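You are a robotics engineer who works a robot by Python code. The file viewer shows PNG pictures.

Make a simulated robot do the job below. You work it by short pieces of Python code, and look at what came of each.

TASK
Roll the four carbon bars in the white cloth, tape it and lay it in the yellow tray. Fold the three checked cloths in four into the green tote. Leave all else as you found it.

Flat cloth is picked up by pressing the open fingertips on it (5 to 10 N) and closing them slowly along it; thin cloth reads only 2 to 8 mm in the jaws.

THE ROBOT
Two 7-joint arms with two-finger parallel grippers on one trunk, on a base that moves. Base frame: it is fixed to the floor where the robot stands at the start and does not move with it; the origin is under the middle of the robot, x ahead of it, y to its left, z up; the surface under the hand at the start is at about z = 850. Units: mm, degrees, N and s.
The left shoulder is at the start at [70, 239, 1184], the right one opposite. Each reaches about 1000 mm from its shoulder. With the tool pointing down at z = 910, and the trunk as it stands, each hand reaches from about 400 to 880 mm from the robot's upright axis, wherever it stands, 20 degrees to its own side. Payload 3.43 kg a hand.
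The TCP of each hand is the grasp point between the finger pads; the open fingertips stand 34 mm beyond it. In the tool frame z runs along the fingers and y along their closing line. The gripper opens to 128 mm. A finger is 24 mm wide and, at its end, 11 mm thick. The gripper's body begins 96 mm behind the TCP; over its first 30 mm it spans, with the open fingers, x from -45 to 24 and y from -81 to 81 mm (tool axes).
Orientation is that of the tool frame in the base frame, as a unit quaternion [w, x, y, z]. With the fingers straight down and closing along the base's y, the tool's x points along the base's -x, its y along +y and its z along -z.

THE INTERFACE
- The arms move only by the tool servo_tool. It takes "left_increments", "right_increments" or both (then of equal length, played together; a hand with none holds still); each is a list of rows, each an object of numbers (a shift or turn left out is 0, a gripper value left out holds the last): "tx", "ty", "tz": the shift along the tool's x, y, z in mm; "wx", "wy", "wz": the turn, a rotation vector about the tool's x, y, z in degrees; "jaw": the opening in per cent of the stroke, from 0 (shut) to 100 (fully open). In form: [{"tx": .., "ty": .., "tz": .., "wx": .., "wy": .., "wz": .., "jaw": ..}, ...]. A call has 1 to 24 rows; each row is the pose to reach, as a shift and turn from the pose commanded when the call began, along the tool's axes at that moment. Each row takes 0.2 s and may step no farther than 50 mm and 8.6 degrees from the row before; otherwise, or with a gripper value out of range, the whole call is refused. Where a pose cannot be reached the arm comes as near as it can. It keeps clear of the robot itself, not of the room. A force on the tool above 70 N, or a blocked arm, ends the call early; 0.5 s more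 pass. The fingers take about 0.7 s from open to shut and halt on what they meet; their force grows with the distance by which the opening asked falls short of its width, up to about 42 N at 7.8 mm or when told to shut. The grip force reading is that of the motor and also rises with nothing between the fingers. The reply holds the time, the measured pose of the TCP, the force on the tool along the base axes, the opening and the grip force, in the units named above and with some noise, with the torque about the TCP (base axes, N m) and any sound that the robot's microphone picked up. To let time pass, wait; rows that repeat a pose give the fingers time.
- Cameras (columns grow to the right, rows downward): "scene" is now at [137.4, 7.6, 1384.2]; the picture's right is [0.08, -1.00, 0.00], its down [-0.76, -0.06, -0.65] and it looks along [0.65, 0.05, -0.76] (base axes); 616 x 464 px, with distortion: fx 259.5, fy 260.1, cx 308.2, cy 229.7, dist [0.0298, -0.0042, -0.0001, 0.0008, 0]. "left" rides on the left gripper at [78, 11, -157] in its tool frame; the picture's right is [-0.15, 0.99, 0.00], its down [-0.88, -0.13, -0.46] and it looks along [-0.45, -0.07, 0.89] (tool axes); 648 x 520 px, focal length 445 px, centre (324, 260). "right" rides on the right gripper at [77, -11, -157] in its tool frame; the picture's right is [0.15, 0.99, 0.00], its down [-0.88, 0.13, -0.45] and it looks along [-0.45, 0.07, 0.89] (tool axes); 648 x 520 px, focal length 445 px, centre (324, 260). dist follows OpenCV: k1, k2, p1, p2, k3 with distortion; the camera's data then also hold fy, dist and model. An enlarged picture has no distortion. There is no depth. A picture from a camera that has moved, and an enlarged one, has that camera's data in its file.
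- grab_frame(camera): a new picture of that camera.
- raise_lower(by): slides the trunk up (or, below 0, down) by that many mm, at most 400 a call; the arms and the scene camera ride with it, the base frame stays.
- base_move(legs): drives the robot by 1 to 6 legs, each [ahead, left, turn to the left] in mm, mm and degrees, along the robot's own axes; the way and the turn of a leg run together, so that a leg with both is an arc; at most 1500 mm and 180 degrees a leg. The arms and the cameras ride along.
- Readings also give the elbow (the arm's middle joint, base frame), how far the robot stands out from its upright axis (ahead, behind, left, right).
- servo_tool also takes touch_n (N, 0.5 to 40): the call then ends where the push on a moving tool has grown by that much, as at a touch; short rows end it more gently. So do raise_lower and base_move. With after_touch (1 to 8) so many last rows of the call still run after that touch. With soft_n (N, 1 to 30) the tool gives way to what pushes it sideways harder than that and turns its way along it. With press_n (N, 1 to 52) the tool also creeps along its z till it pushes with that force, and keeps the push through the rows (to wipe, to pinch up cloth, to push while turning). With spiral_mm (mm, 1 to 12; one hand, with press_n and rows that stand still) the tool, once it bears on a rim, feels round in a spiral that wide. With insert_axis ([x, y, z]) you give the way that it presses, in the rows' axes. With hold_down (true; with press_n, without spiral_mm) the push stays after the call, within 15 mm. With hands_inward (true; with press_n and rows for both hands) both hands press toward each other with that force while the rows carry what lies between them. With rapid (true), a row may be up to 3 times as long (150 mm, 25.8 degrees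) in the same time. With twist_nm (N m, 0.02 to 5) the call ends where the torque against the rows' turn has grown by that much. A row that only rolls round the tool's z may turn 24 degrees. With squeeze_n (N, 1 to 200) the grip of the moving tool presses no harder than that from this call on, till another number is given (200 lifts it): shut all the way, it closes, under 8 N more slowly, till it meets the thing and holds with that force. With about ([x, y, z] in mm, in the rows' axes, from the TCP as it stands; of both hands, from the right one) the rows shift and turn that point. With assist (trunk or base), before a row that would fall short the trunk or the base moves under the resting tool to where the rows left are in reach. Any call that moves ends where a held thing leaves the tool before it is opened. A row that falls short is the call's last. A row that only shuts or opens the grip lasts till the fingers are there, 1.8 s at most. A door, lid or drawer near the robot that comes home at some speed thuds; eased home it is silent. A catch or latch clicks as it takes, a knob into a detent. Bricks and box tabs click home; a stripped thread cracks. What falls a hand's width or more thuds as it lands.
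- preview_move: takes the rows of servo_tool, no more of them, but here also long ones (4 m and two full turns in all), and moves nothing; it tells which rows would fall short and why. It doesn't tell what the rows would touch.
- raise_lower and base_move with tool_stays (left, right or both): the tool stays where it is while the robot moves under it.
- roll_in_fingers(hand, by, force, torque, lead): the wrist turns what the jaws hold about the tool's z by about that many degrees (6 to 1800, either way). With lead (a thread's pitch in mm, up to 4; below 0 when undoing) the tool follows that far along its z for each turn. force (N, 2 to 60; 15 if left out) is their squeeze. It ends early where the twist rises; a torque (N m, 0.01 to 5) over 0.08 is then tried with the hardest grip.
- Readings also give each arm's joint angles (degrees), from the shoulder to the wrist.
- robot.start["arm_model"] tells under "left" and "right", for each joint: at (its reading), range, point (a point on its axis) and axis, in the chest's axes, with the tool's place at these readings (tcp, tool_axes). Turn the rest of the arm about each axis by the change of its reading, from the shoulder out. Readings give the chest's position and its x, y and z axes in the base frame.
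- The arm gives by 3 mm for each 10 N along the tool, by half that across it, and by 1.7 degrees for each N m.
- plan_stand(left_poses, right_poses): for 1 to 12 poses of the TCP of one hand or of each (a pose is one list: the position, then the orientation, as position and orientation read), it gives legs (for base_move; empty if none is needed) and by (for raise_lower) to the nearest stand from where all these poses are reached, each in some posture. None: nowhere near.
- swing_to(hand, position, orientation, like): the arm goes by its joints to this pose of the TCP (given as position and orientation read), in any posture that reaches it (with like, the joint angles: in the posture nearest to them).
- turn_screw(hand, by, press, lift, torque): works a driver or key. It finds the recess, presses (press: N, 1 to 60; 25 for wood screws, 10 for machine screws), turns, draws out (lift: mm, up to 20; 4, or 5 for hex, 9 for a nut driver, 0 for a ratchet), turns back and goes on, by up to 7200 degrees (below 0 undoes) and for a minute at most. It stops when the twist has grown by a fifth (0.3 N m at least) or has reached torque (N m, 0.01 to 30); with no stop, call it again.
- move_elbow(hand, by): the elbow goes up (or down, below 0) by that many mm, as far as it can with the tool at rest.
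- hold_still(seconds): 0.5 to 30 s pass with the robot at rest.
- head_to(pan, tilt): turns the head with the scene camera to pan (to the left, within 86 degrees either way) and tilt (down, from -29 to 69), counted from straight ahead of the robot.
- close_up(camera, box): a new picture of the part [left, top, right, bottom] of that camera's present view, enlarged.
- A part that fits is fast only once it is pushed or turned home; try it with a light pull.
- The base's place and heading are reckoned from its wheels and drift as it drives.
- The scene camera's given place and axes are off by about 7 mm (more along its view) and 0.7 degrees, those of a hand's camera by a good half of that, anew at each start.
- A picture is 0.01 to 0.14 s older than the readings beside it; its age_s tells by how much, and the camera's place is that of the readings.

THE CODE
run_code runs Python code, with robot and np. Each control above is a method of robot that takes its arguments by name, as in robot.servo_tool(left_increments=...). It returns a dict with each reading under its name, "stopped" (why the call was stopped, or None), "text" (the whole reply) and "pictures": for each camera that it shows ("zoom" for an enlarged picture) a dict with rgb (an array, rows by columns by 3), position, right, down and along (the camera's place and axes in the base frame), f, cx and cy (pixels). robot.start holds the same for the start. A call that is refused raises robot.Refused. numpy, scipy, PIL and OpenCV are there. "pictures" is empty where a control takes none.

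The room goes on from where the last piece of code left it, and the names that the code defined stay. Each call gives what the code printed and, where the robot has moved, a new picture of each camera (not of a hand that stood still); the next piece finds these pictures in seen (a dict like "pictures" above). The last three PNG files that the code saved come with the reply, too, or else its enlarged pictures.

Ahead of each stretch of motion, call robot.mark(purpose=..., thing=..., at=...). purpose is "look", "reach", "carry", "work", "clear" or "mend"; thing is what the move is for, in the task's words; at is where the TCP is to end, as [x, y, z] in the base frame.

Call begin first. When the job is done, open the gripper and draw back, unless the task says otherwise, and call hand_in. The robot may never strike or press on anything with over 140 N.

Request:
begin()

```text
The code runs in /workdir/runs/start0.
t: 0.0
left_position: [463.6, 399.3, 1086.0]
left_orientation: [0.0, 0.0, 1.0, 0.0]
left_ft_force: [0.0, 0.0, 0.0]
left_ft_torque: [0.0, 0.0, 0.0]
left_opening: 128.0
left_finger_force: 0.0
left_joint angles: [-22.7, 123.0, 25.9, 120.6, 116.2, -74.6, 41.0]
left_elbow: [192.0, 591.0, 1399.0]
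right_position: [509.8, -114.5, 1113.9]
right_orientation: [0.001, 0.002, 1.0, 0.0]
right_ft_force: [0.0, 0.0, 0.0]
right_ft_torque: [0.0, 0.0, 0.0]
right_opening: 128.0
right_finger_force: 0.0
right_joint angles: [110.2, 32.5, -88.8, 113.1, -69.8, 94.2, -98.3]
right_elbow: [425.0, -442.0, 1316.0]
trunk travel left (down, up): [-664.0, 276.0]
robot x, y, heading: [0.9, 1.1, 0.1]
stands out: [560.0, 300.0, 680.0, 510.0]
chest position: [4.1, 1.1, 1183.6]
chest axes: [[1.0, 0.0, -0.0035], [0.0, 1.0, -0.0009], [0.0035, 0.0009, 1.0]]
head pan, tilt: [4.4, 49.4]
at 0 s; pictures: scene, right, left
```

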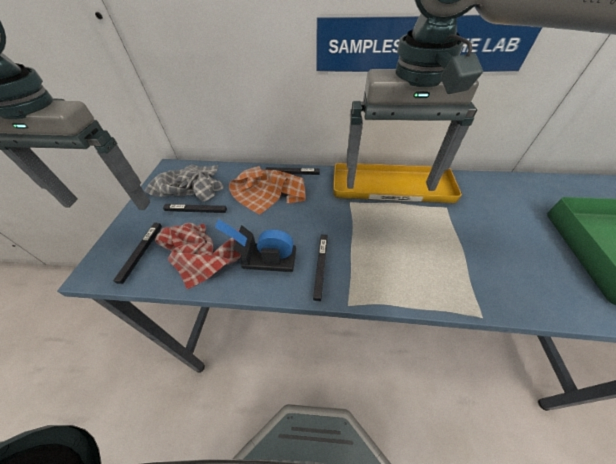

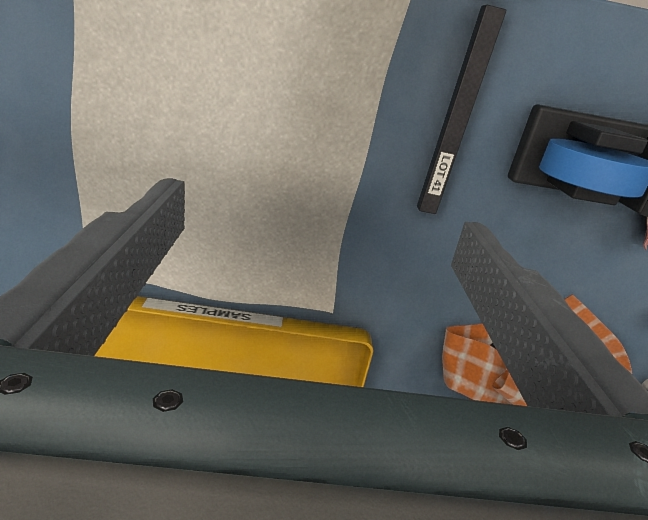

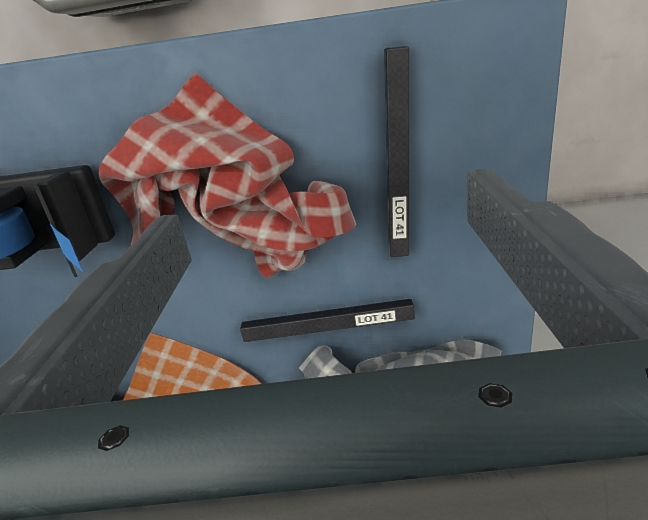

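```python
import numpy as np, cv2
from PIL import Image
print(robot.start.keys())
for k,v in robot.start['pictures'].items():
    print(k,{a:(b if a!='rgb' else b.shape) for a,b in v.items()})
print(robot.start['arm_model'])
r=robot.close_up(camera='scene',box=[100,140,340,320])
Image.fromarray(r['pictures']['zoom']['rgb']).save('z1.png')
print({a:(b if a!='rgb' else b.shape) for a,b in r['pictures']['zoom'].items()})
r=robot.close_up(camera='scene',box=[300,140,540,330])
Image.fromarray(r['pictures']['zoom']['rgb']).save('z2.png')
r=robot.close_up(camera='scene',box=[200,200,310,285])
Image.fromarray(r['pictures']['zoom']['rgb']).save('z3.png')
```

```text
dict_keys(['stopped', 'text', 't', 'left_position', 'left_orientation', 'left_ft_force', 'left_ft_torque', 'left_opening', 'left_finger_force', 'left_joint angles', 'left_elbow', 'right_position', 'right_orientation', 'right_ft_force', 'right_ft_torque', 'right_opening', 'right_finger_force', 'right_joint angles', 'right_elbow', 'trunk travel left (down, up)', 'robot x, y, heading', 'stands out', 'chest position', 'chest axes', 'head pan, tilt', 'pictures', 'arm_model'])
scene {'position': array([ 137.4,    7.6, 1384.2]), 'right': array([ 7.640e-02, -9.971e-01,  7.000e-04]), 'down': array([-0.7597, -0.0586, -0.6476]), 'along': array([ 0.6458,  0.049 , -0.762 ]), 'f': 259.5, 'cx': 308.2, 'cy': 229.7, 'fy': 260.1, 'dist': array([ 0.0298, -0.0042, -0.0001,  0.0008,  0.    ]), 'model': 'radial', 'age_s': 0.046, 'rgb': (464, 616, 3)}
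right {'position': array([ 432.9, -126.5, 1271.4]), 'right': array([-1.427e-01,  9.898e-01,  4.000e-04]), 'down': array([0.8807, 0.1269, 0.4562]), 'along': array([ 0.4515,  0.0654, -0.8898]), 'f': 444.7, 'cx': 324.0, 'cy': 260.0, 'age_s': 0.025, 'rgb': (520, 648, 3)}
left {'position': array([ 385.7,  410.4, 1243.1]), 'right': array([1.454e-01, 9.894e-01, 9.000e-04]), 'down': array([ 0.8809, -0.1299,  0.4552]), 'along': array([ 0.4505, -0.0655, -0.8904]), 'f': 444.7, 'cx': 324.0, 'cy': 260.0, 'age_s': 0.042, 'rgb': (520, 648, 3)}
{'left': {'at': [-22.65, 123.0, 25.87, 120.6, 116.17, -74.62, 40.98], 'range': [[-66.0, 170.0], [-23.0, 147.0], [-147.0, 147.0], [2.0, 144.0], [-164.0, 164.0], [-115.0, 115.0], [-172.0, 172.0]], 'point': [[65.9, 162.2, 0.7], [65.9, 238.3, 0.8], [92.6, 346.1, 65.6], [186.7, 589.7, 216.6], [287.3, 541.3, 202.5], [454.5, 396.8, 142.6], [454.8, 396.9, 87.6]], 'axis': [[0.0, -1.0, -0.0009], [0.9242, 0.0004, -0.3819], [-0.208, -0.8382, -0.5041], [0.1151, 0.4909, -0.8636], [-0.7301, 0.6313, 0.2615], [-0.6552, -0.7554, -0.006], [-0.0067, -0.0021, 1.0]], 'slides': [False, False, False, False, False, False, False], 'tcp': [456.1, 397.3, -93.3], 'tool_axes': [[-1.0, -0.0006, -0.0067], [-0.0006, 1.0, 0.002], [0.0067, 0.0021, -1.0]]}, 'right': {'at': [110.22, 32.53, -88.84, 113.09, -69.8, 94.19, -98.29], 'range': [[-66.0, 170.0], [-23.0, 147.0], [-147.0, 147.0], [2.0, 144.0], [-164.0, 164.0], [-115.0, 115.0], [-172.0, 172.0]], 'point': [[65.9, -164.4, 0.4], [65.9, -240.5, 0.4], [167.4, -309.7, 38.1], [420.6, -443.5, 132.9], [466.5, -342.7, 152.6], [500.2, -116.9, 169.9], [500.6, -116.8, 114.9]], 'axis': [[0.0, -1.0, -0.0009], [0.3489, 0.0009, -0.9372], [0.7901, -0.538, 0.2937], [-0.3591, -0.018, 0.9331], [0.1471, 0.9862, 0.0756], [-0.9889, 0.1481, -0.0076], [0.0079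, 0.0015, -1.0]], 'slides': [False, False, False, False, False, False, False], 'tcp': [502.1, -116.6, -66.1], 'tool_axes': [[-1.0, 0.004, -0.0079], [0.004, 1.0, 0.0015], [0.0079, 0.0015, -1.0]]}}
{'position': array([ 137.4,    7.6, 1384.2]), 'right': array([ 7.640e-02, -9.971e-01,  7.000e-04]), 'down': array([-0.7597, -0.0586, -0.6476]), 'along': array([ 0.6458,  0.049 , -0.762 ]), 'f': 670.4, 'cx': 531.8, 'cy': 230.1, 'age_s': 0.046, 'rgb': (462, 616, 3)}
at 0 s; pictures: z1.png, z2.png, z3.png
```

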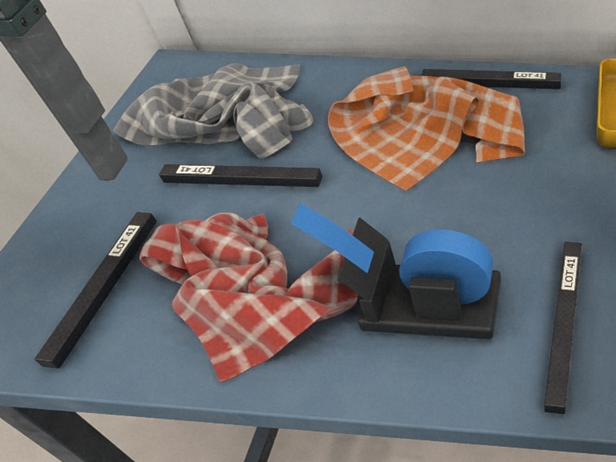

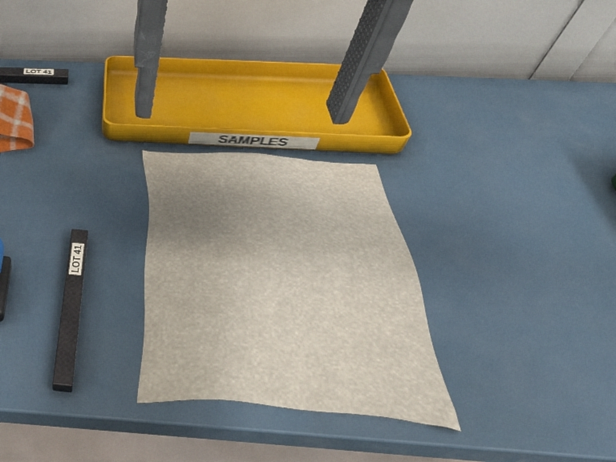

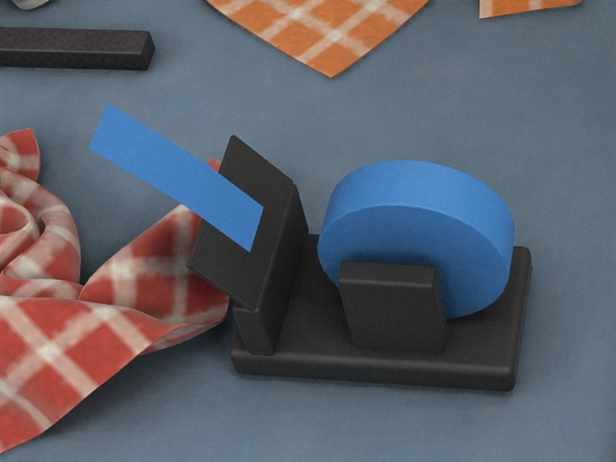

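```python
from scipy.spatial.transform import Rotation as Rot, Slerp
def ray(p,u,v):
    u=np.atleast_1d(np.array(u,float));v=np.atleast_1d(np.array(v,float))
    fx=p['f'];fy=p.get('fy',fx)
    if 'dist' in p and p['dist'] is not None:
        K=np.array([[fx,0,p['cx']],[0,fy,p['cy']],[0,0,1.]])
        n=cv2.undistortPoints(np.stack([u,v],-1).reshape(-1,1,2),K,np.array(p['dist'],float)).reshape(-1,2)
    else:
        n=np.stack([(u-p['cx'])/fx,(v-p['cy'])/fy],-1)
    d=n[:,:1]*np.array(p['right'])+n[:,1:]*np.array(p['down'])+np.array(p['along'])
    return d/np.linalg.norm(d,axis=1,keepdims=True)
def bp(p,u,v,z=850.):
    d=ray(p,u,v);o=np.array(p['position'])
    t=(z-o[2])/d[:,2]
    P=o+d*t[:,None]
    return P[0] if len(P)==1 else P
def proj(p,P):
    P=np.array(P,float);sh=P.shape[:-1];P=P.reshape(-1,3)-np.array(p['position'])
    x=P@np.array(p['right']);y=P@np.array(p['down']);z=P@np.array(p['along'])
    z=np.where(z<1e-3,1e-3,z)
    x=x/z;y=y/z
    fx=p['f'];fy=p.get('fy',fx)
    if 'dist' in p and p['dist'] is not None:
        k1,k2,p1,p2,k3=p['dist'];r2=x*x+y*y
        r2c=np.minimum(r2,4)
        rad=1+k1*r2c+k2*r2c**2+k3*r2c**3
        x,y=x*rad+2*p1*x*y+p2*(r2+2*x*x),y*rad+p1*(r2+2*y*y)+2*p2*x*y
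    return np.stack([fx*x+p['cx'],fy*y+p['cy']],-1).reshape(sh+(2,))
def tri(obs):
    A=np.zeros((3,3));b=np.zeros(3);L=[]
    for p,u,v in obs:
        d=ray(p,u,v)[0];o=np.array(p['position']);M=np.eye(3)-np.outer(d,d);A+=M;b+=M@o;L.append((M,o))
    X=np.linalg.solve(A,b)
    return X.round(1),[round(float(np.linalg.norm(M@(X-o))),1) for M,o in L]
def top(p,x0,x1,y0,y1,z=850.,s=1.5,grid=50,name=None):
    # up = +x, left = +y
    H=int((x1-x0)*s);W=int((y1-y0)*s)
    xs=x1-np.arange(H)/s;ys=y1-np.arange(W)/s
    X,Y=np.meshgrid(xs,ys,indexing='ij')
    uv=proj(p,np.stack([X,Y,np.full_like(X,z)],-1)).astype(np.float32)
    im=cv2.remap(np.ascontiguousarray(p['rgb']),uv[...,0],uv[...,1],cv2.INTER_CUBIC)
    if grid:
        ov=im.copy()
        for x in range(int(np.ceil(x0/grid))*grid,int(x1)+1,grid):
            r=int((x1-x)*s);cv2.line(ov,(0,r),(W,r),(255,255,0),1)
        for y in range(int(np.ceil(y0/grid))*grid,int(y1)+1,grid):
            c=int((y1-y)*s);cv2.line(ov,(c,0),(c,H),(255,255,0),1)
        im=cv2.addWeighted(im,0.75,ov,0.25,0)
        for x in range(int(np.ceil(x0/grid))*grid,int(x1)+1,grid):
            r=int((x1-x)*s);cv2.putText(im,str(x),(2,r-2),0,0.4,(255,255,0),1)
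        for y in range(int(np.ceil(y0/grid))*grid,int(y1)+1,grid):
            c=int((y1-y)*s);cv2.putText(im,str(y),(c+2,12),0,0.4,(255,255,0),1)
    if name: Image.fromarray(im).save(name)
    return im
def zoom(cam,box,name=None):
    p=robot.close_up(camera=cam,box=[int(b) for b in box])['pictures']['zoom']
    if name: Image.fromarray(p['rgb']).save(name)
    return p
S0=robot.start['pictures']
top(S0['scene'],300,950,-900,750,s=0.9,grid=100,name='t1.png')
top(S0['left'],300,800,150,700,s=1.6,name='t2.png')
top(S0['right'],300,800,-380,250,s=1.6,name='t3.png')
```

```text
at 0 s; pictures: t1.png, t2.png, t3.png
```

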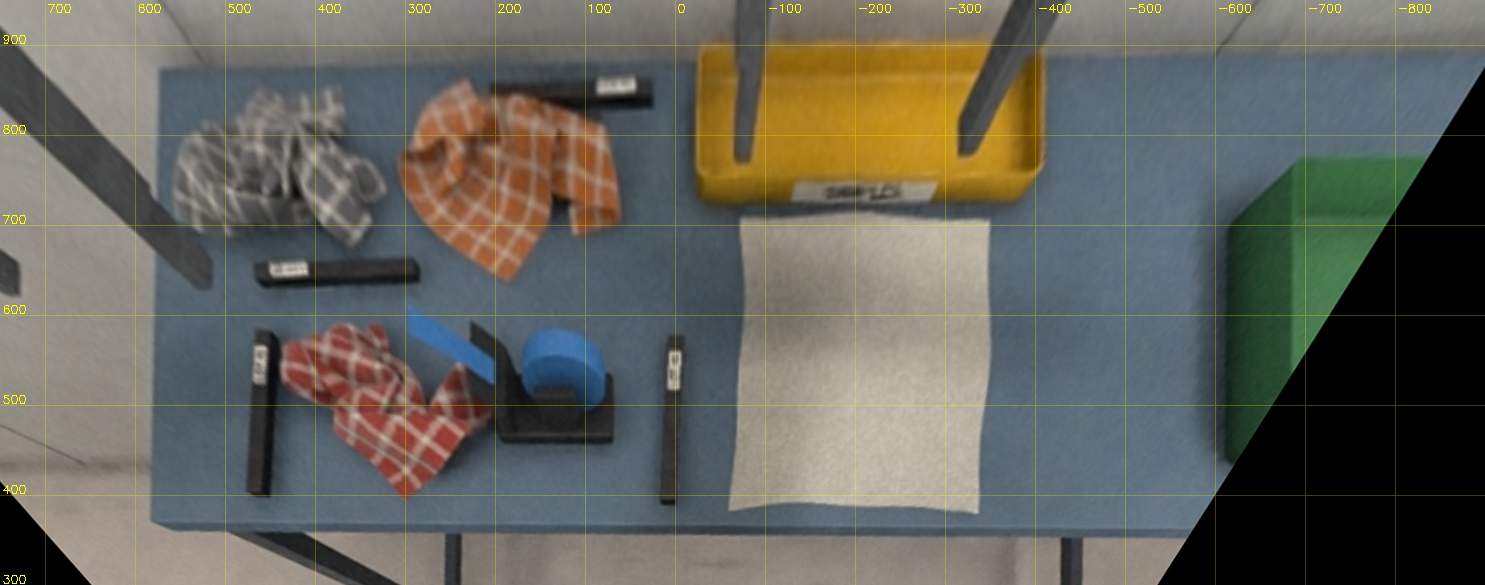

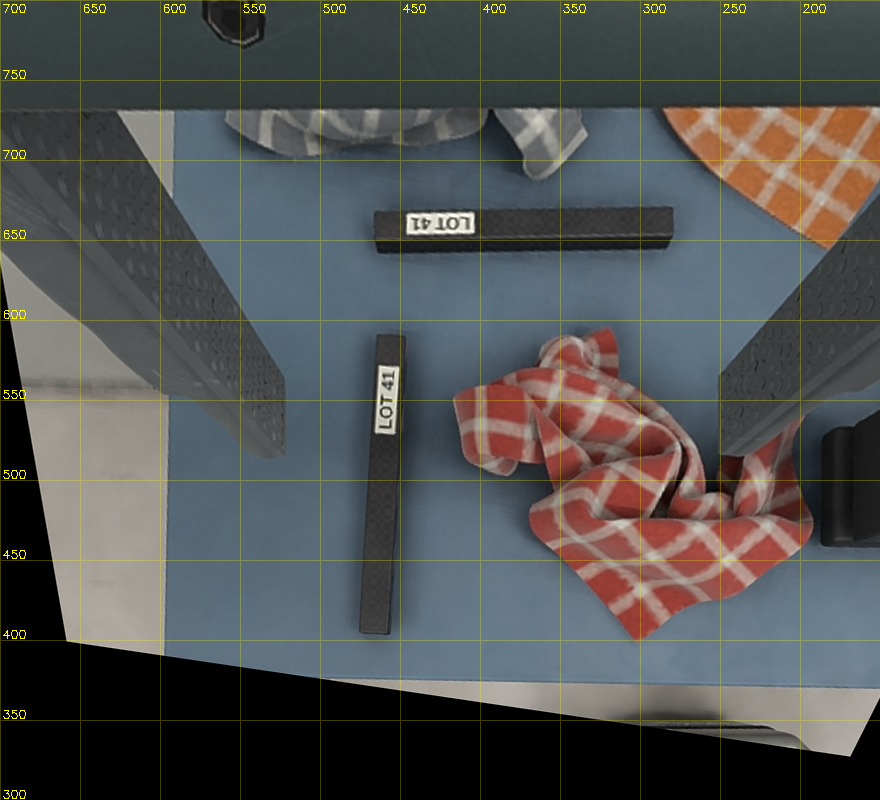

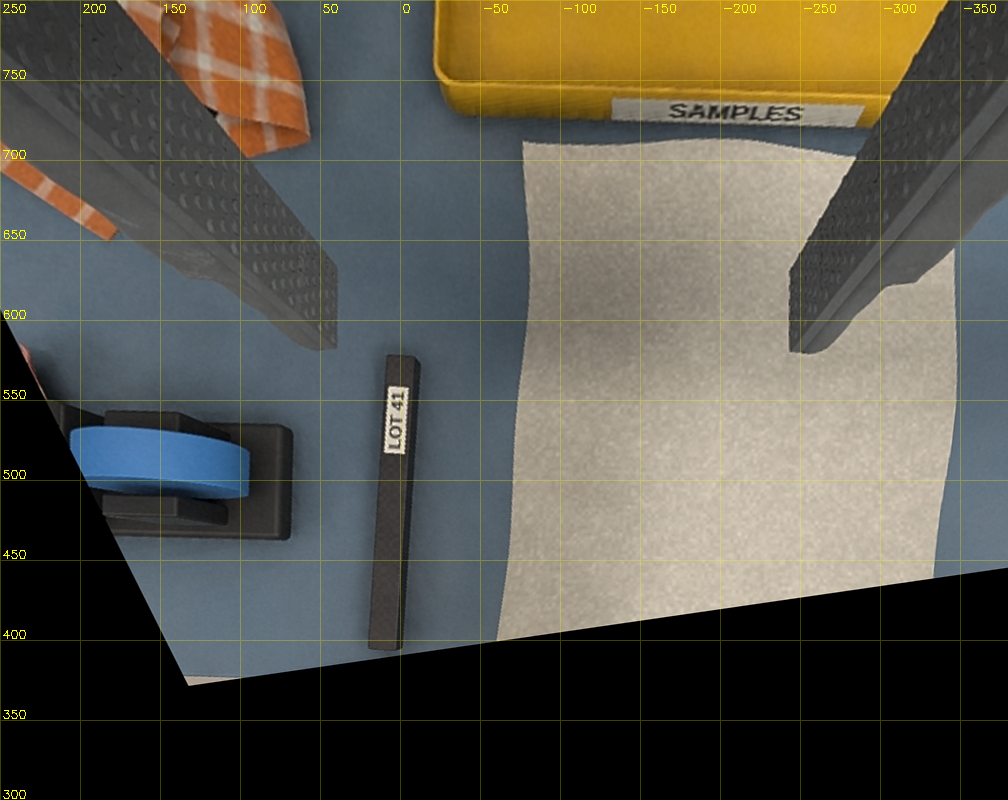

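```python
zl=zoom('left',[0,150,160,290],'z1.png')
zr=zoom('right',[400,60,648,260],'z2.png')
zs=zoom('scene',[205,205,285,275],'z3.png')
```

```text
at 0 s; pictures: z1.png, z2.png, z3.png
```

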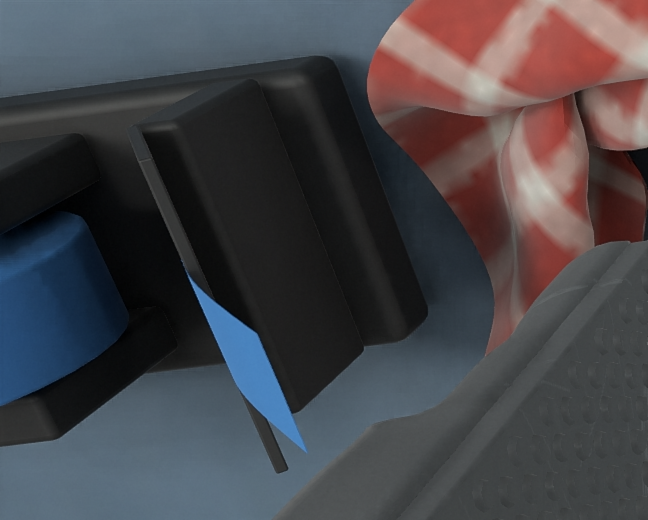

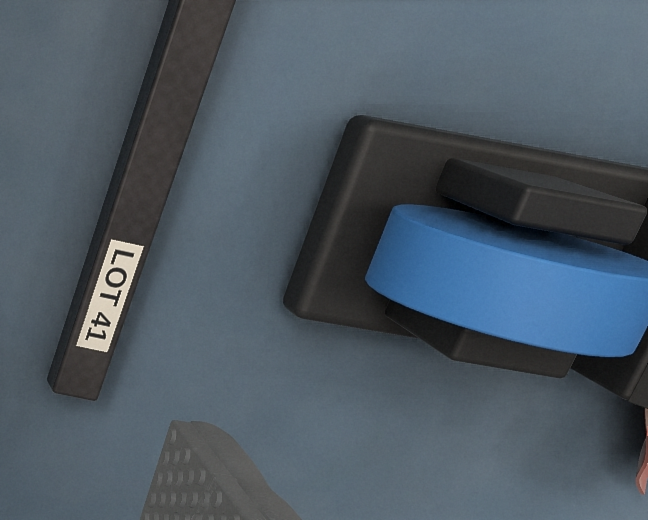

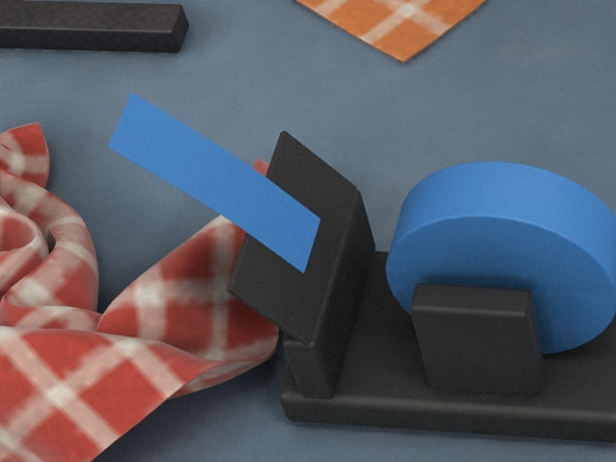

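```python
print('free far',tri([(zs,131,94),(zl,307,455)]))
print('free near',tri([(zs,108,147),(zl,260,334)]))
print('plate top far',tri([(zs,283,131),(zl,283,471)]))
print('plate top near',tri([(zs,229,289),(zl,140,160)]))
zb=zoom('left',[220,20,460,360],'z1.png')
zb2=zoom('scene',[100,190,240,295],'z2.png')
zb3=zoom('scene',[245,145,345,195],'z3.png')
```

```text
free far (array([503. , 227.8, 975.2]), [3.5, 3.5])
free near (array([479.4, 228.3, 974.8]), [2.8, 2.8])
plate top far (array([525.7, 191.8, 933.4]), [2.7, 2.7])
plate top near (array([455.7, 192.1, 934.2]), [2.3, 2.3])
at 0 s; pictures: z1.png, z2.png, z3.png
```

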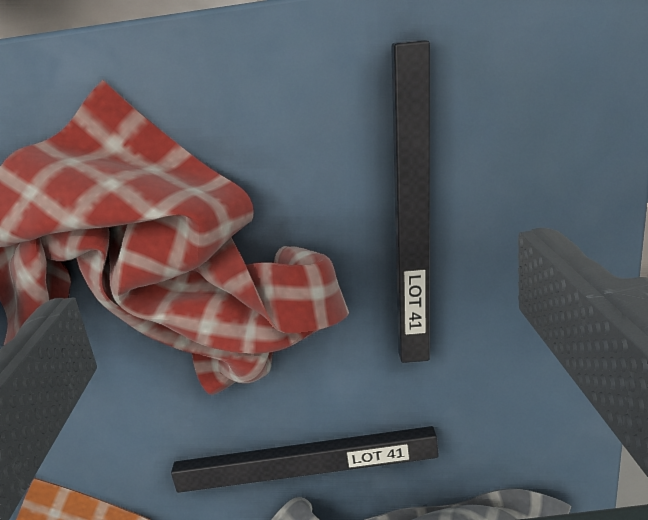

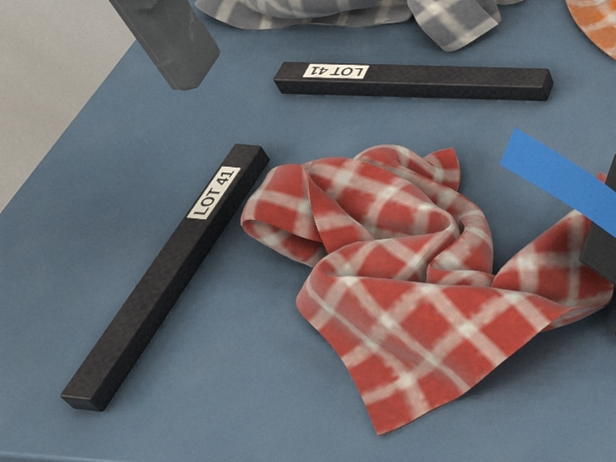

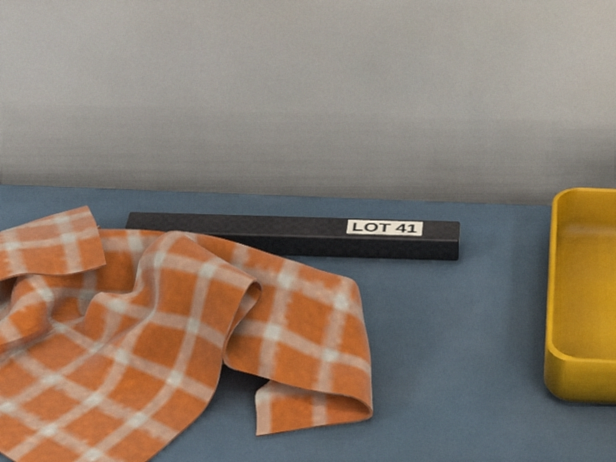

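```python
for a,b in [((395,43),(91,397)),((429,41),(61,394)),((402,362),(261,145)),((430,361),(236,143)),((176,492),(547,69)),((438,457),(283,61)),((174,473),(552,83)),((437,438),(275,76)),((104,80),(379,435))]:
    print(tri([(zb,*a),(zb2,*b)]), bp(zb,*a,z=862).round(1), bp(zb2,*b,z=862).round(1))
zb4=zoom('right',[380,0,560,225],'z1.png')
zb5=zoom('scene',[280,225,370,315],'z2.png')
zb6=zoom('scene',[500,160,616,330],'z3.png')
for a in [(130,212),(459,222),(459,240),(459,259)]: print(bp(zb3,*a,z=862).round(1),bp(zb3,*a,z=850).round(1))
```

```text
(array([403.9, 458.2, 851.3]), [0.1, 0.1]) [403.3 457.  862. ] [398.6 449.1 862. ]
(array([405.4, 476.2, 849.6]), [0.1, 0.1]) [404.9 474.1 862. ] [399.1 465.4 862. ]
(array([587. , 448.7, 850.2]), [3.3, 3.3]) [584.3 446.5 862. ] [573.2 439.  862. ]
(array([589.8, 467. , 847.8]), [3.7, 3.7]) [586.2 463.9 862. ] [573.6 454.9 862. ]
(array([658.3, 284.7, 860.7]), [4.1, 4.1]) [662.4 283.4 862. ] [651.4 283.6 862. ]
(array([662.1, 467.5, 851. ]), [4.5, 4.5]) [659.6 464.9 862. ] [645.4 457.2 862. ]
(array([652.2, 282.7, 850.8]), [1.7, 1.7]) [646.4 285.7 862. ] [639.1 276.9 862. ]
(array([648.5, 467.8, 849.3]), [3.8, 3.8]) [644.2 465.1 862. ] [631.6 456.4 862. ]
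(array([398.2, 302.7, 845.4]), [1.2, 1.2]) [398.7 306.6 862. ] [389.1 294.  862. ]
[840.4 200.9 862. ] [856.6 205.3 850. ]
[845.3  24.1 862. ] [861.6  24.5 850. ]
[829.8  23.4 862. ] [845.7  23.7 850. ]
[813.7  22.6 862. ] [829.3  22.9 850. ]
at 0 s; pictures: z1.png, z2.png, z3.png
```

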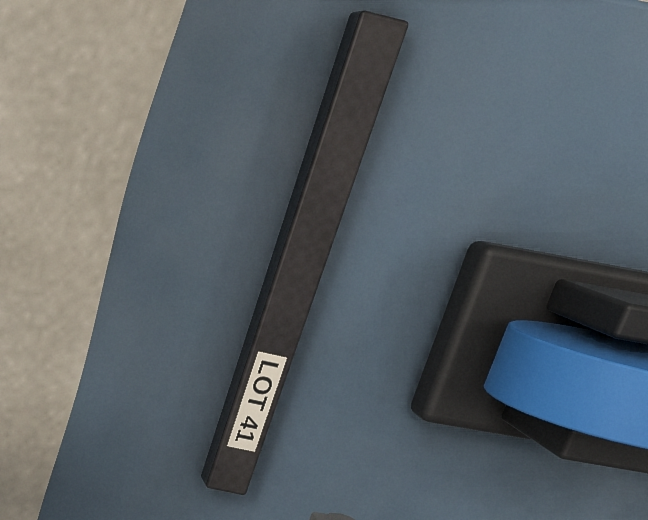

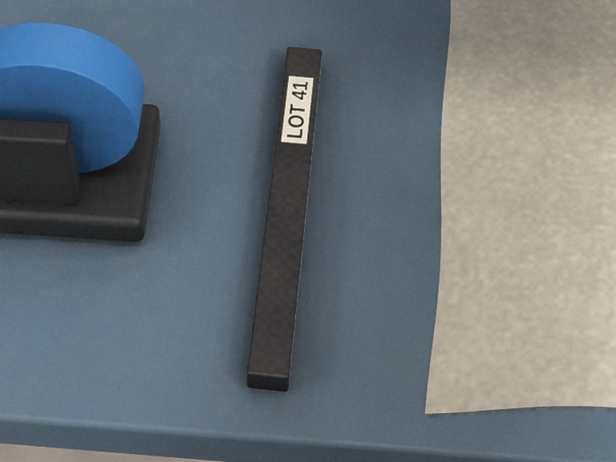

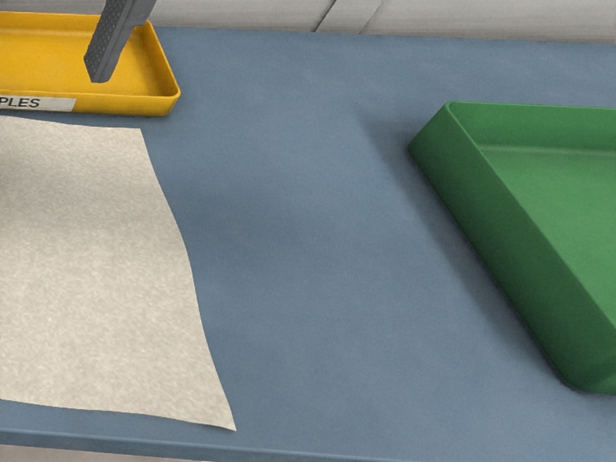

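```python
zw=zoom('scene',[0,215,110,300],'z1.png')
print('wall/floor, left cam',bp(S0['left'],[552,645],[202,192],z=0).round())
for a,b in [((362,12),(248,374)),((408,21),(248,374)),((362,12),(288,376)),((207,488),(322,50)),((246,494),(288,47))]:
    print(tri([(zb4,*a),(zb5,*b)]), bp(zb4,*a,z=860).round(1), bp(zb5,*b,z=860).round(1))
print('end face',bp(zb5,248,374,z=860),bp(zb5,248,387,z=848),bp(zb5,248,387,z=850))
zc=zoom('left',[230,285,430,350],'z2.png')
zd=zoom('scene',[300,270,345,305],'z3.png')
```

```text
wall/floor, left cam [[ 923. 1011.    0.]
 [ 931. 1277.    0.]]
(array([395.9,  11. , 841.5]), [5.5, 5.5]) [3.953e+02 1.000e-01 8.600e+02] [390.1  15.5 860. ]
(array([394.2,  17.2, 853.8]), [1.9, 1.9]) [395.6  16.8 860. ] [390.1  15.5 860. ]
(array([3.940e+02, 1.000e-01, 8.547e+02]), [1.7, 1.7]) [3.953e+02 1.000e-01 8.600e+02] [390.4  -1.3 860. ]
(array([577. ,  -9.8, 850.9]), [1.4, 1.4]) [574.8 -11.1 860. ] [568.4 -10.5 860. ]
(array([577.2,   7.7, 851.5]), [1.3, 1.3]) [575.1   6.1 860. ] [569.    6.7 860. ]
end face [390.05309889  15.54512026 860.        ] [389.88757983  15.34725559 848.        ] [388.9458134  15.3183587 850.       ]
at 0 s; pictures: z1.png, z2.png, z3.png
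```

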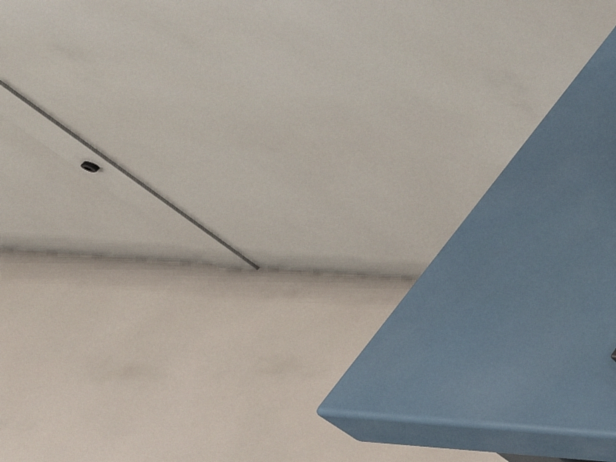

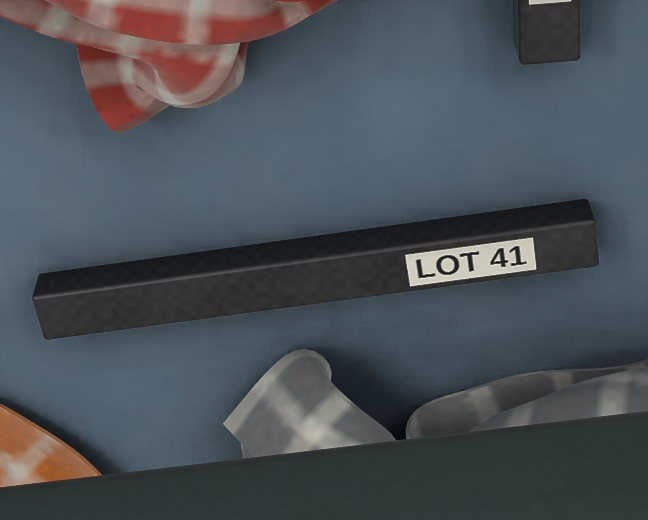

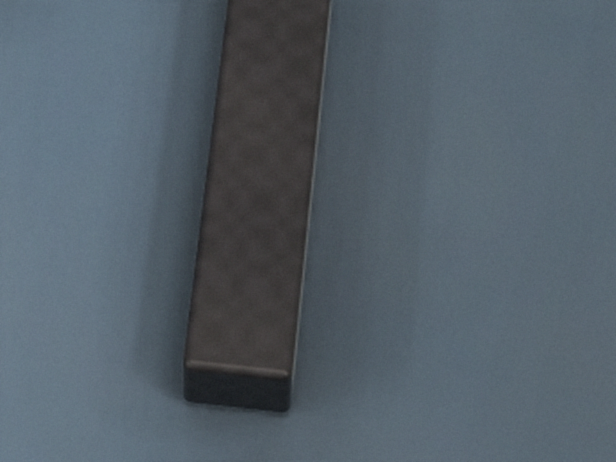

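```python
print(bp(zw,[258,0,415],[268,247,277],z=0).round())
def q2R(q): return Rot.from_quat([q[1],q[2],q[3],q[0]])
def R2q(R):
    q=R.as_quat();return [float(q[3]),float(q[0]),float(q[1]),float(q[2])]
RD=q2R([0,0,1,0])
def ori(yaw=0,rx=0,ry=0):
    # fingers down, turned by yaw about z, then tilted about base x / y
    return Rot.from_rotvec(np.radians([rx,ry,0]))*Rot.from_euler('z',yaw,degrees=True)*RD
CMD={h:[np.array(robot.start[h+'_position'],float),q2R(robot.start[h+'_orientation']),100.] for h in('left','right')}
LAST=robot.start; LOG=[]
def sync(h,r=None):
    r=r or LAST
    CMD[h][0]=np.array(r[h+'_position'],float);CMD[h][1]=q2R(r[h+'_orientation'])
def tip(h,r=None):
    r=r or LAST
    return np.array(r[h+'_position'])+q2R(r[h+'_orientation']).apply([0,0,34])
def tcp(tipp,R): return np.array(tipp,float)-R.apply([0,0,34])
def rep(r,hs=('left','right')):
    print('t',r.get('t'),'stopped',r['stopped'])
    for h in hs:
        if h+'_position' in r:
            print(' ',h,'tip',tip(h,r).round(1),'err',(np.array(r[h+'_position'])-CMD[h][0]).round(1),round(float(np.degrees((q2R(r[h+'_orientation'])*CMD[h][1].inv()).magnitude())),1),'F',r[h+'_ft_force'],'open',r[h+'_opening'],'grip',r[h+'_finger_force'],'J',np.round(r[h+'_joint angles']).astype(int).tolist())
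def W(tipp=None,R=None,mm=None,n=None,v=None):
    return dict(p=None if tipp is None else np.array(tipp,float),R=R,j=None if mm is None else mm/1.28,n=n,v=v)
def dense(paths,v=42,wmax=8.0,smooth=True):
    # paths: hand -> list of W (fingertip positions); segments are played in step for both hands
    hs=list(paths);K=max(len(paths[h]) for h in hs)
    cur={h:(CMD[h][0]+CMD[h][1].apply([0,0,34]),CMD[h][1],CMD[h][2]) for h in hs}
    out={h:[] for h in hs}
    for k in range(K):
        n=1;tg={}
        for h in hs:
            w=paths[h][k] if k<len(paths[h]) and paths[h][k] is not None else W()
            p0,R0,j0=cur[h]
            p1=p0 if w['p'] is None else w['p'];R1=R0 if w['R'] is None else w['R'];j1=j0 if w['j'] is None else w['j']
            tg[h]=(p1,R1,j1)
            d=max(np.linalg.norm(p1-p0),np.linalg.norm(tcp(p1,R1)-tcp(p0,R0)))
            n=max(n,int(np.ceil(d/(w['v'] or v)-1e-6)),int(np.ceil(np.degrees((R0.inv()*R1).magnitude())/wmax-1e-6)),w['n'] or 1)
        for h in hs:
            p0,R0,j0=cur[h];p1,R1,j1=tg[h];rv=(R0.inv()*R1).as_rotvec()
            for i in range(1,n+1):
                s=i/n;R=R0*Rot.from_rotvec(rv*s)
                out[h].append((tcp(p0+(p1-p0)*s,R),R,j0+(j1-j0)*s))
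            cur[h]=tg[h]
    return out
def rows(h,seq):
    p0,R0,_=CMD[h];o=[]
    for p,R,j in seq:
        t=R0.inv().apply(p-p0);w=np.degrees((R0.inv()*R).as_rotvec())
        o.append(dict(tx=float(t[0]),ty=float(t[1]),tz=float(t[2]),wx=float(w[0]),wy=float(w[1]),wz=float(w[2]),jaw=float(np.clip(j,0,100))))
    return o
def play(D,quiet=False,**kw):
    global LAST
    hs=list(D);N=len(D[hs[0]]);nch=int(np.ceil(N/22));sz=int(np.ceil(N/nch))
    for a in range(0,N,sz):
        r=robot.servo_tool(**{h+'_increments':rows(h,D[h][a:a+sz]) for h in hs},**kw)
        LAST=r;LOG.append(r)
        for h in hs: CMD[h]=list(D[h][min(a+sz,N)-1])
        if r['stopped']:
            print('STOP:',r['stopped'])
            for h in hs: sync(h,r)
            break
    if not quiet: rep(r,hs)
    return r
def go(left=None,right=None,v=42,quiet=False,**kw):
    P={h:x for h,x in(('left',left),('right',right)) if x}
    return play(dense(P,v=v),quiet=quiet,**kw)
def prev(h,ws):
    seq=[(tcp(w['p'],w['R']),w['R'],50) for w in ws]
    r=robot.preview_move(**{h+'_increments':rows(h,seq)});print(h,r['text'])
    return r
def mark(purpose,thing,tipp,R=None):
    at=tcp(tipp,R if R is not None else RD)
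    robot.mark(purpose=purpose,thing=thing,at=[round(float(a),1) for a in at])
for yaw in(90,-90):
    print('yaw',yaw)
    prev('left',[W([494,461,855],ori(-3)),W([480,200,1030],ori(yaw/2)),W([470,-207,855],ori(yaw)),W([654,374,855],ori(yaw)),W([845,113,855],ori(yaw))])
    prev('right',[W([485,3,855],ori(-3)),W([470,-207,855],ori(yaw)),W([845,113,855],ori(yaw))])
```

```text
[[ 906. 1684.    0.]
 [ 911. 1999.    0.]
 [ 909. 1498.    0.]]
yaw 90
left left hand would fall short: row 3, 4, 5 (row 3: joint 1, 2 at its end (1 is at the shoulder); short by 358.0 mm and 36.0 degrees; no clear posture reaches the last pose from here; it does with the base 100.0 mm ahead and 0.0 to the left; it does with the tool turned by [0.0, -30.0, 0.0] degrees about the base axes; with assist the robot looks for a place from which the rows are in reach)
right right hand would fall short: row 2, 3 (row 2: joint 7 at its end (1 is at the shoulder); short by 27.0 mm and 12.0 degrees; no clear posture reaches the last pose from here; it does with the base 200.0 mm ahead and 0.0 to the left; with assist the robot looks for a place from which the rows are in reach)
yaw -90
left left hand would fall short: row 3, 4, 5 (row 3: joint 1, 2 at its end (1 is at the shoulder); short by 358.0 mm and 36.0 degrees; no clear posture reaches the last pose from here; it does with the base 100.0 mm ahead and 0.0 to the left; it does with the tool turned by [0.0, -30.0, 0.0] degrees about the base axes; with assist the robot looks for a place from which the rows are in reach)
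right right hand would fall short: row 3 (row 3: the arm is stretched; short by 88.0 mm and 0.0 degrees; no clear posture reaches the last pose from here; it does with the base 200.0 mm ahead and 0.0 to the left; with assist the robot looks for a place from which the rows are in reach)
at 0 s; pictures: scene
```

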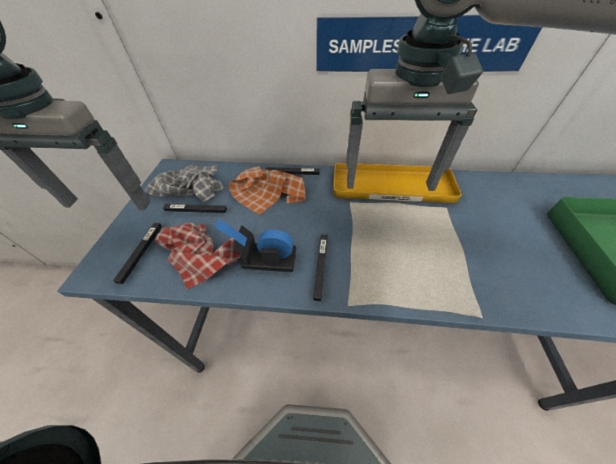

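```python
from scipy.optimize import least_squares
AM=robot.start['arm_model']
def fk(h,q,pts=False):
    m=AM[h];R=np.eye(3);t=np.zeros(3);P=[]
    for i in range(7):
        a=np.array(m['axis'][i]);a=a/np.linalg.norm(a);p=np.array(m['point'][i])
        P.append(R@p+t)
        Ri=cv2.Rodrigues(a*np.radians(q[i]-m['at'][i]))[0]
        t=R@(p-Ri@p)+t;R=R@Ri
    pos=R@np.array(m['tcp'])+t;Rt=R@np.array(m['tool_axes']).T
    return (pos,Rt,np.array(P)) if pts else (pos,Rt)
def chest(r=None):
    r=r or LAST
    return np.array(r['chest position'],float),np.array(r['chest axes'],float).T
def ik(h,p,R,q0,ch=None,wq=0.02):
    c,A=ch or chest();pl=A.T@(np.array(p)-c);Rl=A.T@R.as_matrix()
    rg=np.array(AM[h]['range']);q0=np.clip(np.array(q0,float),rg[:,0]+2.1,rg[:,1]-2.1)
    def f(q):
        a,B=fk(h,q)
        return np.concatenate([a-pl,cv2.Rodrigues(B@Rl.T)[0].ravel()*300,(q-q0)*wq])
    s=least_squares(f,q0,bounds=(rg[:,0]+2,rg[:,1]-2))
    e=f(s.x);P=fk(h,s.x,True)[2]
    return s.x,np.linalg.norm(e[:6]),A@P[3]+c
qL=[110,32,89,113,70,-94,98]
for s in ([110,32,89,113,70,94,98],[110,32,89,113,70,-94,98],[110,32,-89,113,-70,94,-98],[110,32,89,113,-110,94,-82],[110,32,89,113,110,-94,82]):
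    a,B=fk('left',s);print(s,a.round(),B[:,2].round(2),B[:,0].round(2))
rng=np.random.default_rng(0)
def allik(h,p,R,ch=None,N=30):
    rg=np.array(AM[h]['range']);o=[]
    for i in range(N):
        q,e,el=ik(h,p,R,rng.uniform(rg[:,0],rg[:,1]),ch,wq=0.002)
        if e<2:o.append((q,el))
    o.sort(key=lambda x:(np.sign(x[0][5]),x[0][0]))
    for q,el in o: print('  ',q.round().astype(int),el.round())
print('A');allik('left',tcp([494,461,855],ori(-3)),ori(-3),N=20)
print('place');allik('left',tcp([470,-207,855],ori(90)),ori(90),N=20)
```

```text
[110, 32, 89, 113, 70, 94, 98] [ 191.  641. -183.] [ 0.19 -0.3  -0.93] [-0.51 -0.84  0.17]
[110, 32, 89, 113, 70, -94, 98] [129. 766. 267.] [-0.08  0.22  0.97] [-0.72 -0.69  0.1 ]
[110, 32, -89, 113, -70, 94, -98] [502. 111. -69.] [ 0.01  0.   -1.  ] [-1.   -0.   -0.01]
[110, 32, 89, 113, -110, 94, -82] [129. 766. 267.] [-0.08  0.22  0.97] [-0.72 -0.69  0.1 ]
[110, 32, 89, 113, 110, -94, 82] [ 43. 634. 234.] [-0.44 -0.33  0.83] [-0.27 -0.83 -0.48]
A
   [-46 122  17 113 100 -53  34] [ 259.  599. 1325.]
   [  43   69  -41  113   78 -100   33] [ 206.  632. 1074.]
   [  43   69  -41  113   78 -100   33] [ 206.  632. 1075.]
   [  43   69  -41  113   78 -100   33] [ 206.  632. 1075.]
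   [ 44  69 -42 113  78 -99  33] [ 206.  633. 1078.]
   [107 -13 121 113 -96 -59 -96] [ 479.  168. 1294.]
   [ 122   -1  141  113 -113  -36  -88] [ 447.  255. 1389.]
   [ -51  116   28  113  -84   61 -145] [ 243.  619. 1287.]
   [  34   64  -26  113 -107  108 -149] [ 208.  617. 1031.]
   [  49   71  -49  113 -101   96 -146] [ 207.  637. 1095.]
   [ 74 -19  80 113 102  99  86] [ 471.  127. 1076.]
   [118  -5 136 113  73  42  88] [ 458.  228. 1368.]
   [125   3 145 113  61  31  96] [ 436.  281. 1405.]
place
   [  74  -11  -81   87 -107  101    5] [ 469.  127. 1071.]
   [  77  -10  -85   87 -103   97    6] [ 476.  130. 1094.]
at 0 s; pictures: none, as the robot has not moved
```

```python
q0=np.array(robot.start['left_joint angles']);c,A=chest()
Rg=ori(-3);pg=tcp([494,461,960],Rg)
for like in([60,70,-60,115,90,-90,35],[85,65,-85,115,95,-85,35],[110,60,-110,115,100,-80,35],[130,55,-125,115,110,-70,35]):
    q,e,el=ik('left',pg,Rg,like);print(q.round(),round(e,1),el.round())
    print('   ',[ (A@(fk('left',q0+(q-q0)*s)[0]+fk('left',q0+(q-q0)*s)[1][:,2]*34)+c).round().astype(int).tolist() for s in(.2,.4,.6,.8)])
```

```text
[  71.   73.  -59.  113.   90. -104.   36.] 0.0 [ 219.  641. 1151.]
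    [[432, 488, 1054], [410, 530, 1021], [416, 528, 980], [447, 498, 954]]
[ 91.  75. -84. 113.  93. -97.  36.] 0.0 [ 213.  645. 1190.]
    [[426, 495, 1053], [404, 533, 1014], [413, 521, 968], [449, 486, 946]]
[ 114.   74. -111.  113.   96.  -89.   35.] 0.0 [ 209.  643. 1232.]
    [[420, 502, 1049], [398, 530, 999], [416, 501, 949], [456, 463, 934]]
[ 131.   71. -134.  113.  100.  -81.   34.] 0.0 [ 208.  636. 1275.]
    [[416, 504, 1042], [400, 516, 981], [427, 469, 931], [466, 430, 923]]
at 0 s; pictures: none, as the robot has not moved
```

```python
def swing(h,tipp,R,like):
    global LAST
    p=tcp(tipp,R)
    r=robot.swing_to(hand=h,position=[float(a) for a in p],orientation=R2q(R),like=[float(a) for a in like])
    LAST=r;LOG.append(r);CMD[h][0]=p;CMD[h][1]=R
    if r['stopped']: sync(h,r)
    rep(r,[h]);return r
mark('reach','carbon bars',[494,461,852])
swing('left',[494,461,960],ori(-3),[95,75,-88,113,93,-96,36])
r=go(left=[W([494,461,915],ori(-3),46)],right=[W([485,3,915],ori(-3.4),46)])
print(r['text'])
```

```text
t 6.6 stopped None
  left tip [493.9 461.1 959.6] err [ 0.1  0.1 -0.4] 0.3 F [-0.2, 0.9, -0.1] open 128.0 grip 0.1 J [91, 75, -83, 114, 93, -97, 36]
t 8.7 stopped None
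  left tip [493.9 461.2 915.2] err [0.  0.3 0.2] 0.2 F [-0.4, 0.8, 0.7] open 45.9 grip 0.0 J [86, 76, -85, 115, 90, -92, 36]
  right tip [484.4   2.8 915.6] err [-0.5 -0.3  0.6] 0.4 F [-0.3, -0.5, 0.6] open 45.9 grip 0.2 J [97, 17, -97, 114, -86, 82, -80]
t: 8.7
left_position: [494.0, 461.3, 949.2]
left_orientation: [-0.001, 0.026, 1.0, -0.001]
left_ft_force: [-0.4, 0.8, 0.7]
left_ft_torque: [-0.15, -0.07, 0.01]
left_opening: 45.9
left_finger_force: 0.0
left_joint angles: [86.1, 75.6, -84.7, 114.7, 89.6, -91.7, 36.1]
left_elbow: [208.0, 646.0, 1178.0]
right_position: [484.5, 2.7, 949.6]
right_orientation: [-0.002, 0.031, 1.0, 0.002]
right_ft_force: [-0.3, -0.5, 0.6]
right_ft_torque: [0.07, -0.07, 0.02]
right_opening: 45.9
right_finger_force: 0.2
right_joint angles: [96.7, 17.3, -97.2, 114.4, -86.4, 82.4, -79.9]
right_elbow: [486.0, -336.0, 1229.0]
left joints allow a turn about the tool's z of: [200.0, -130.0]
right joints allow a turn about the tool's z of: [250.0, -90.0]
trunk travel left (down, up): [-664.0, 276.0]
robot x, y, heading: [0.9, 1.1, 0.1]
stands out: [560.0, 300.0, 720.0, 400.0]
chest position: [4.3, 2.0, 1184.0]
chest axes: [[1.0, 0.0001, -0.0037], [-0.0001, 1.0, -0.0017], [0.0037, 0.0017, 1.0]]
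head pan, tilt: [4.4, 49.4]
at 9 s; pictures: scene, right, left
```

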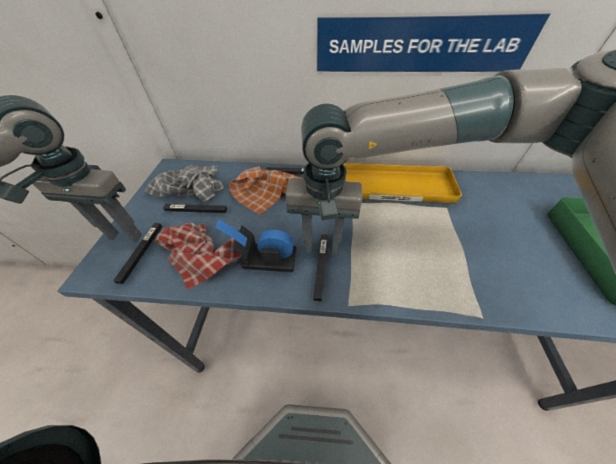

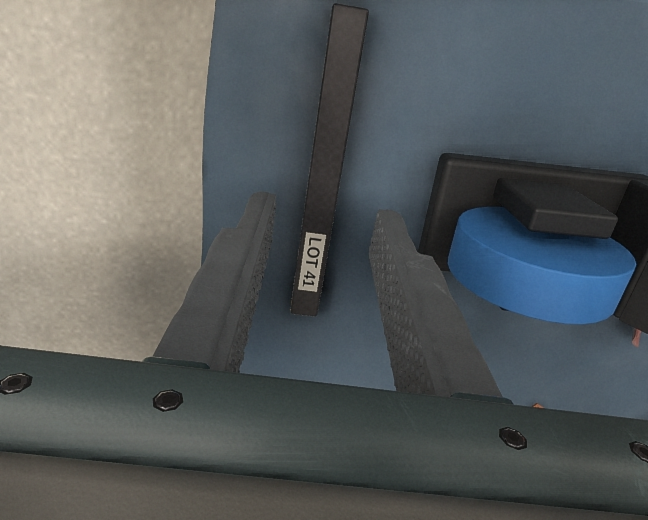

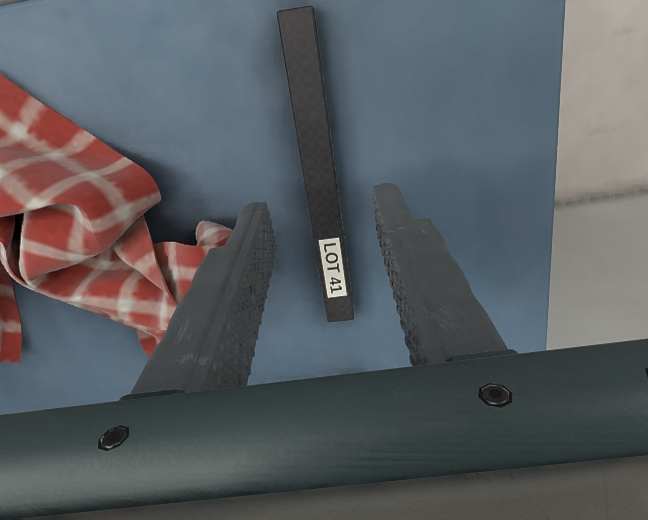

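```python
P1={k:v for k,v in seen.items()};R1=LAST
L1,Rr1=P1['left'],P1['right']
for a,b in [((395,43),(277,12)),((429,41),(313,6)),((402,362),(328,322)),((430,361),(353,319))]:
    print('A',tri([(zb,*a),(L1,*b)]),bp(L1,*b,z=860).round(1))
for a,b in [((362,12),(336,4)),((408,21),(369,9)),((207,488),(292,314)),((246,494),(317,316))]:
    print('D',tri([(zb4,*a),(Rr1,*b)]),bp(Rr1,*b,z=860).round(1))
for h in('left','right'):
    p=np.array(R1[h+'_position']);R=q2R(R1[h+'_orientation']);o=R1[h+'_opening']/2
    pts=p+R.apply([[12,-o,34],[-12,-o,34],[12,o,34],[-12,o,34]])
    z=zoom(h,[220,160,430,290])
    im=z['rgb'].copy()
    for u,v in proj(z,pts): cv2.circle(im,(int(round(u)),int(round(v))),3,(255,0,0),-1)
    Image.fromarray(im).save(h+'_f.png');print(proj(z,pts).round())
    globals()['zf_'+h]=z
```

```text
A (array([403.4, 456.6, 864.2]), [0.3, 0.3]) [403.4 456.1 860. ]
A (array([404.7, 473.7, 864.2]), [0.1, 0.1]) [404.4 473.7 860. ]
A (array([582.4, 446.1, 865.6]), [0.0, 0.0]) [586.3 445.4 860. ]
A (array([583.4, 462.9, 866.3]), [0.6, 0.6]) [587.2 462.2 860. ]
D (array([3.946e+02, 4.000e-01, 8.589e+02]), [0.6, 0.6]) [3.941e+02 3.000e-01 8.600e+02]
D (array([395.3,  16.4, 861.1]), [0.4, 0.4]) [394.9  16.4 860. ]
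D (array([574.4, -11.4, 860.7]), [0.2, 0.2]) [574.8 -11.5 860. ]
D (array([574.4,   5.4, 861.4]), [0.3, 0.3]) [575.    5.2 860. ]
[[155. 202.]
 [186. 347.]
 [466. 158.]
 [481. 307.]]
[[183. 150.]
 [167. 299.]
 [493. 194.]
 [462. 339.]]
at 9 s; pictures: left_f.png, right_f.png
```

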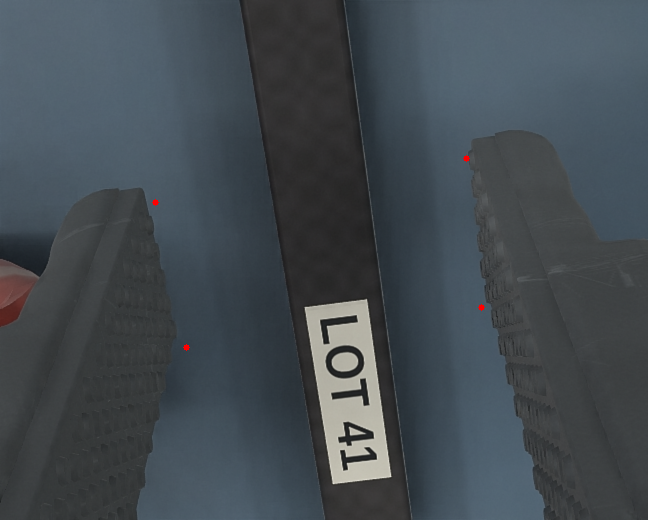

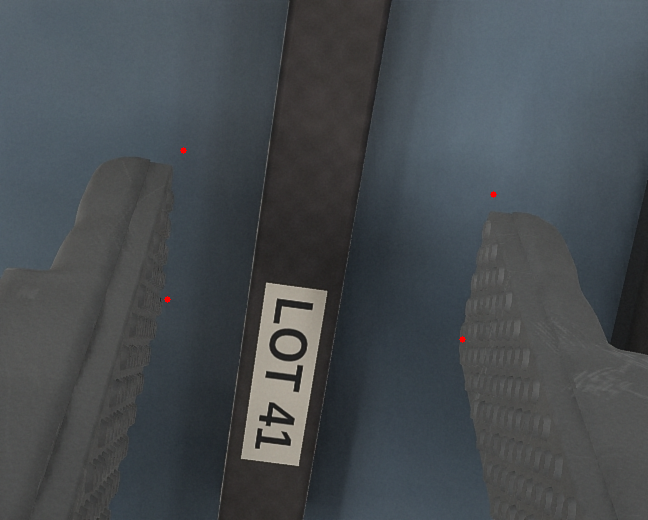

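```python
go(left=[W([495.5,460,858],ori(-3.4),44,v=30)],right=[W([483,2.7,858],ori(-3.5),44,v=30)],quiet=True)
r=go(left=[W([495.5,460,845],n=10)],right=[W([483,2.7,845],n=10)],touch_n=3.5)
```

```text
STOP: stopped in row 9 (left hand): the force on the tool changed by as much as was asked; the commanded pose now lies on the row's line, as far along as the tool got
t 12.1 stopped stopped in row 9 (left hand): the force on the tool changed by as much as was asked; the commanded pose now lies on the row's line, as far along as the tool got
  left tip [495.5 459.9 850.1] err [0. 0. 0.] 0.0 F [-0.1, 1.4, 1.2] open 42.9 grip 0.1 J [82, 75, -90, 114, 85, -84, 36]
  right tip [482.5   1.8 850.6] err [0. 0. 0.] 0.0 F [-0.3, -0.9, 0.7] open 42.9 grip 0.1 J [92, 17, -102, 114, -93, 78, -79]
at 12 s; pictures: scene, right, left
```

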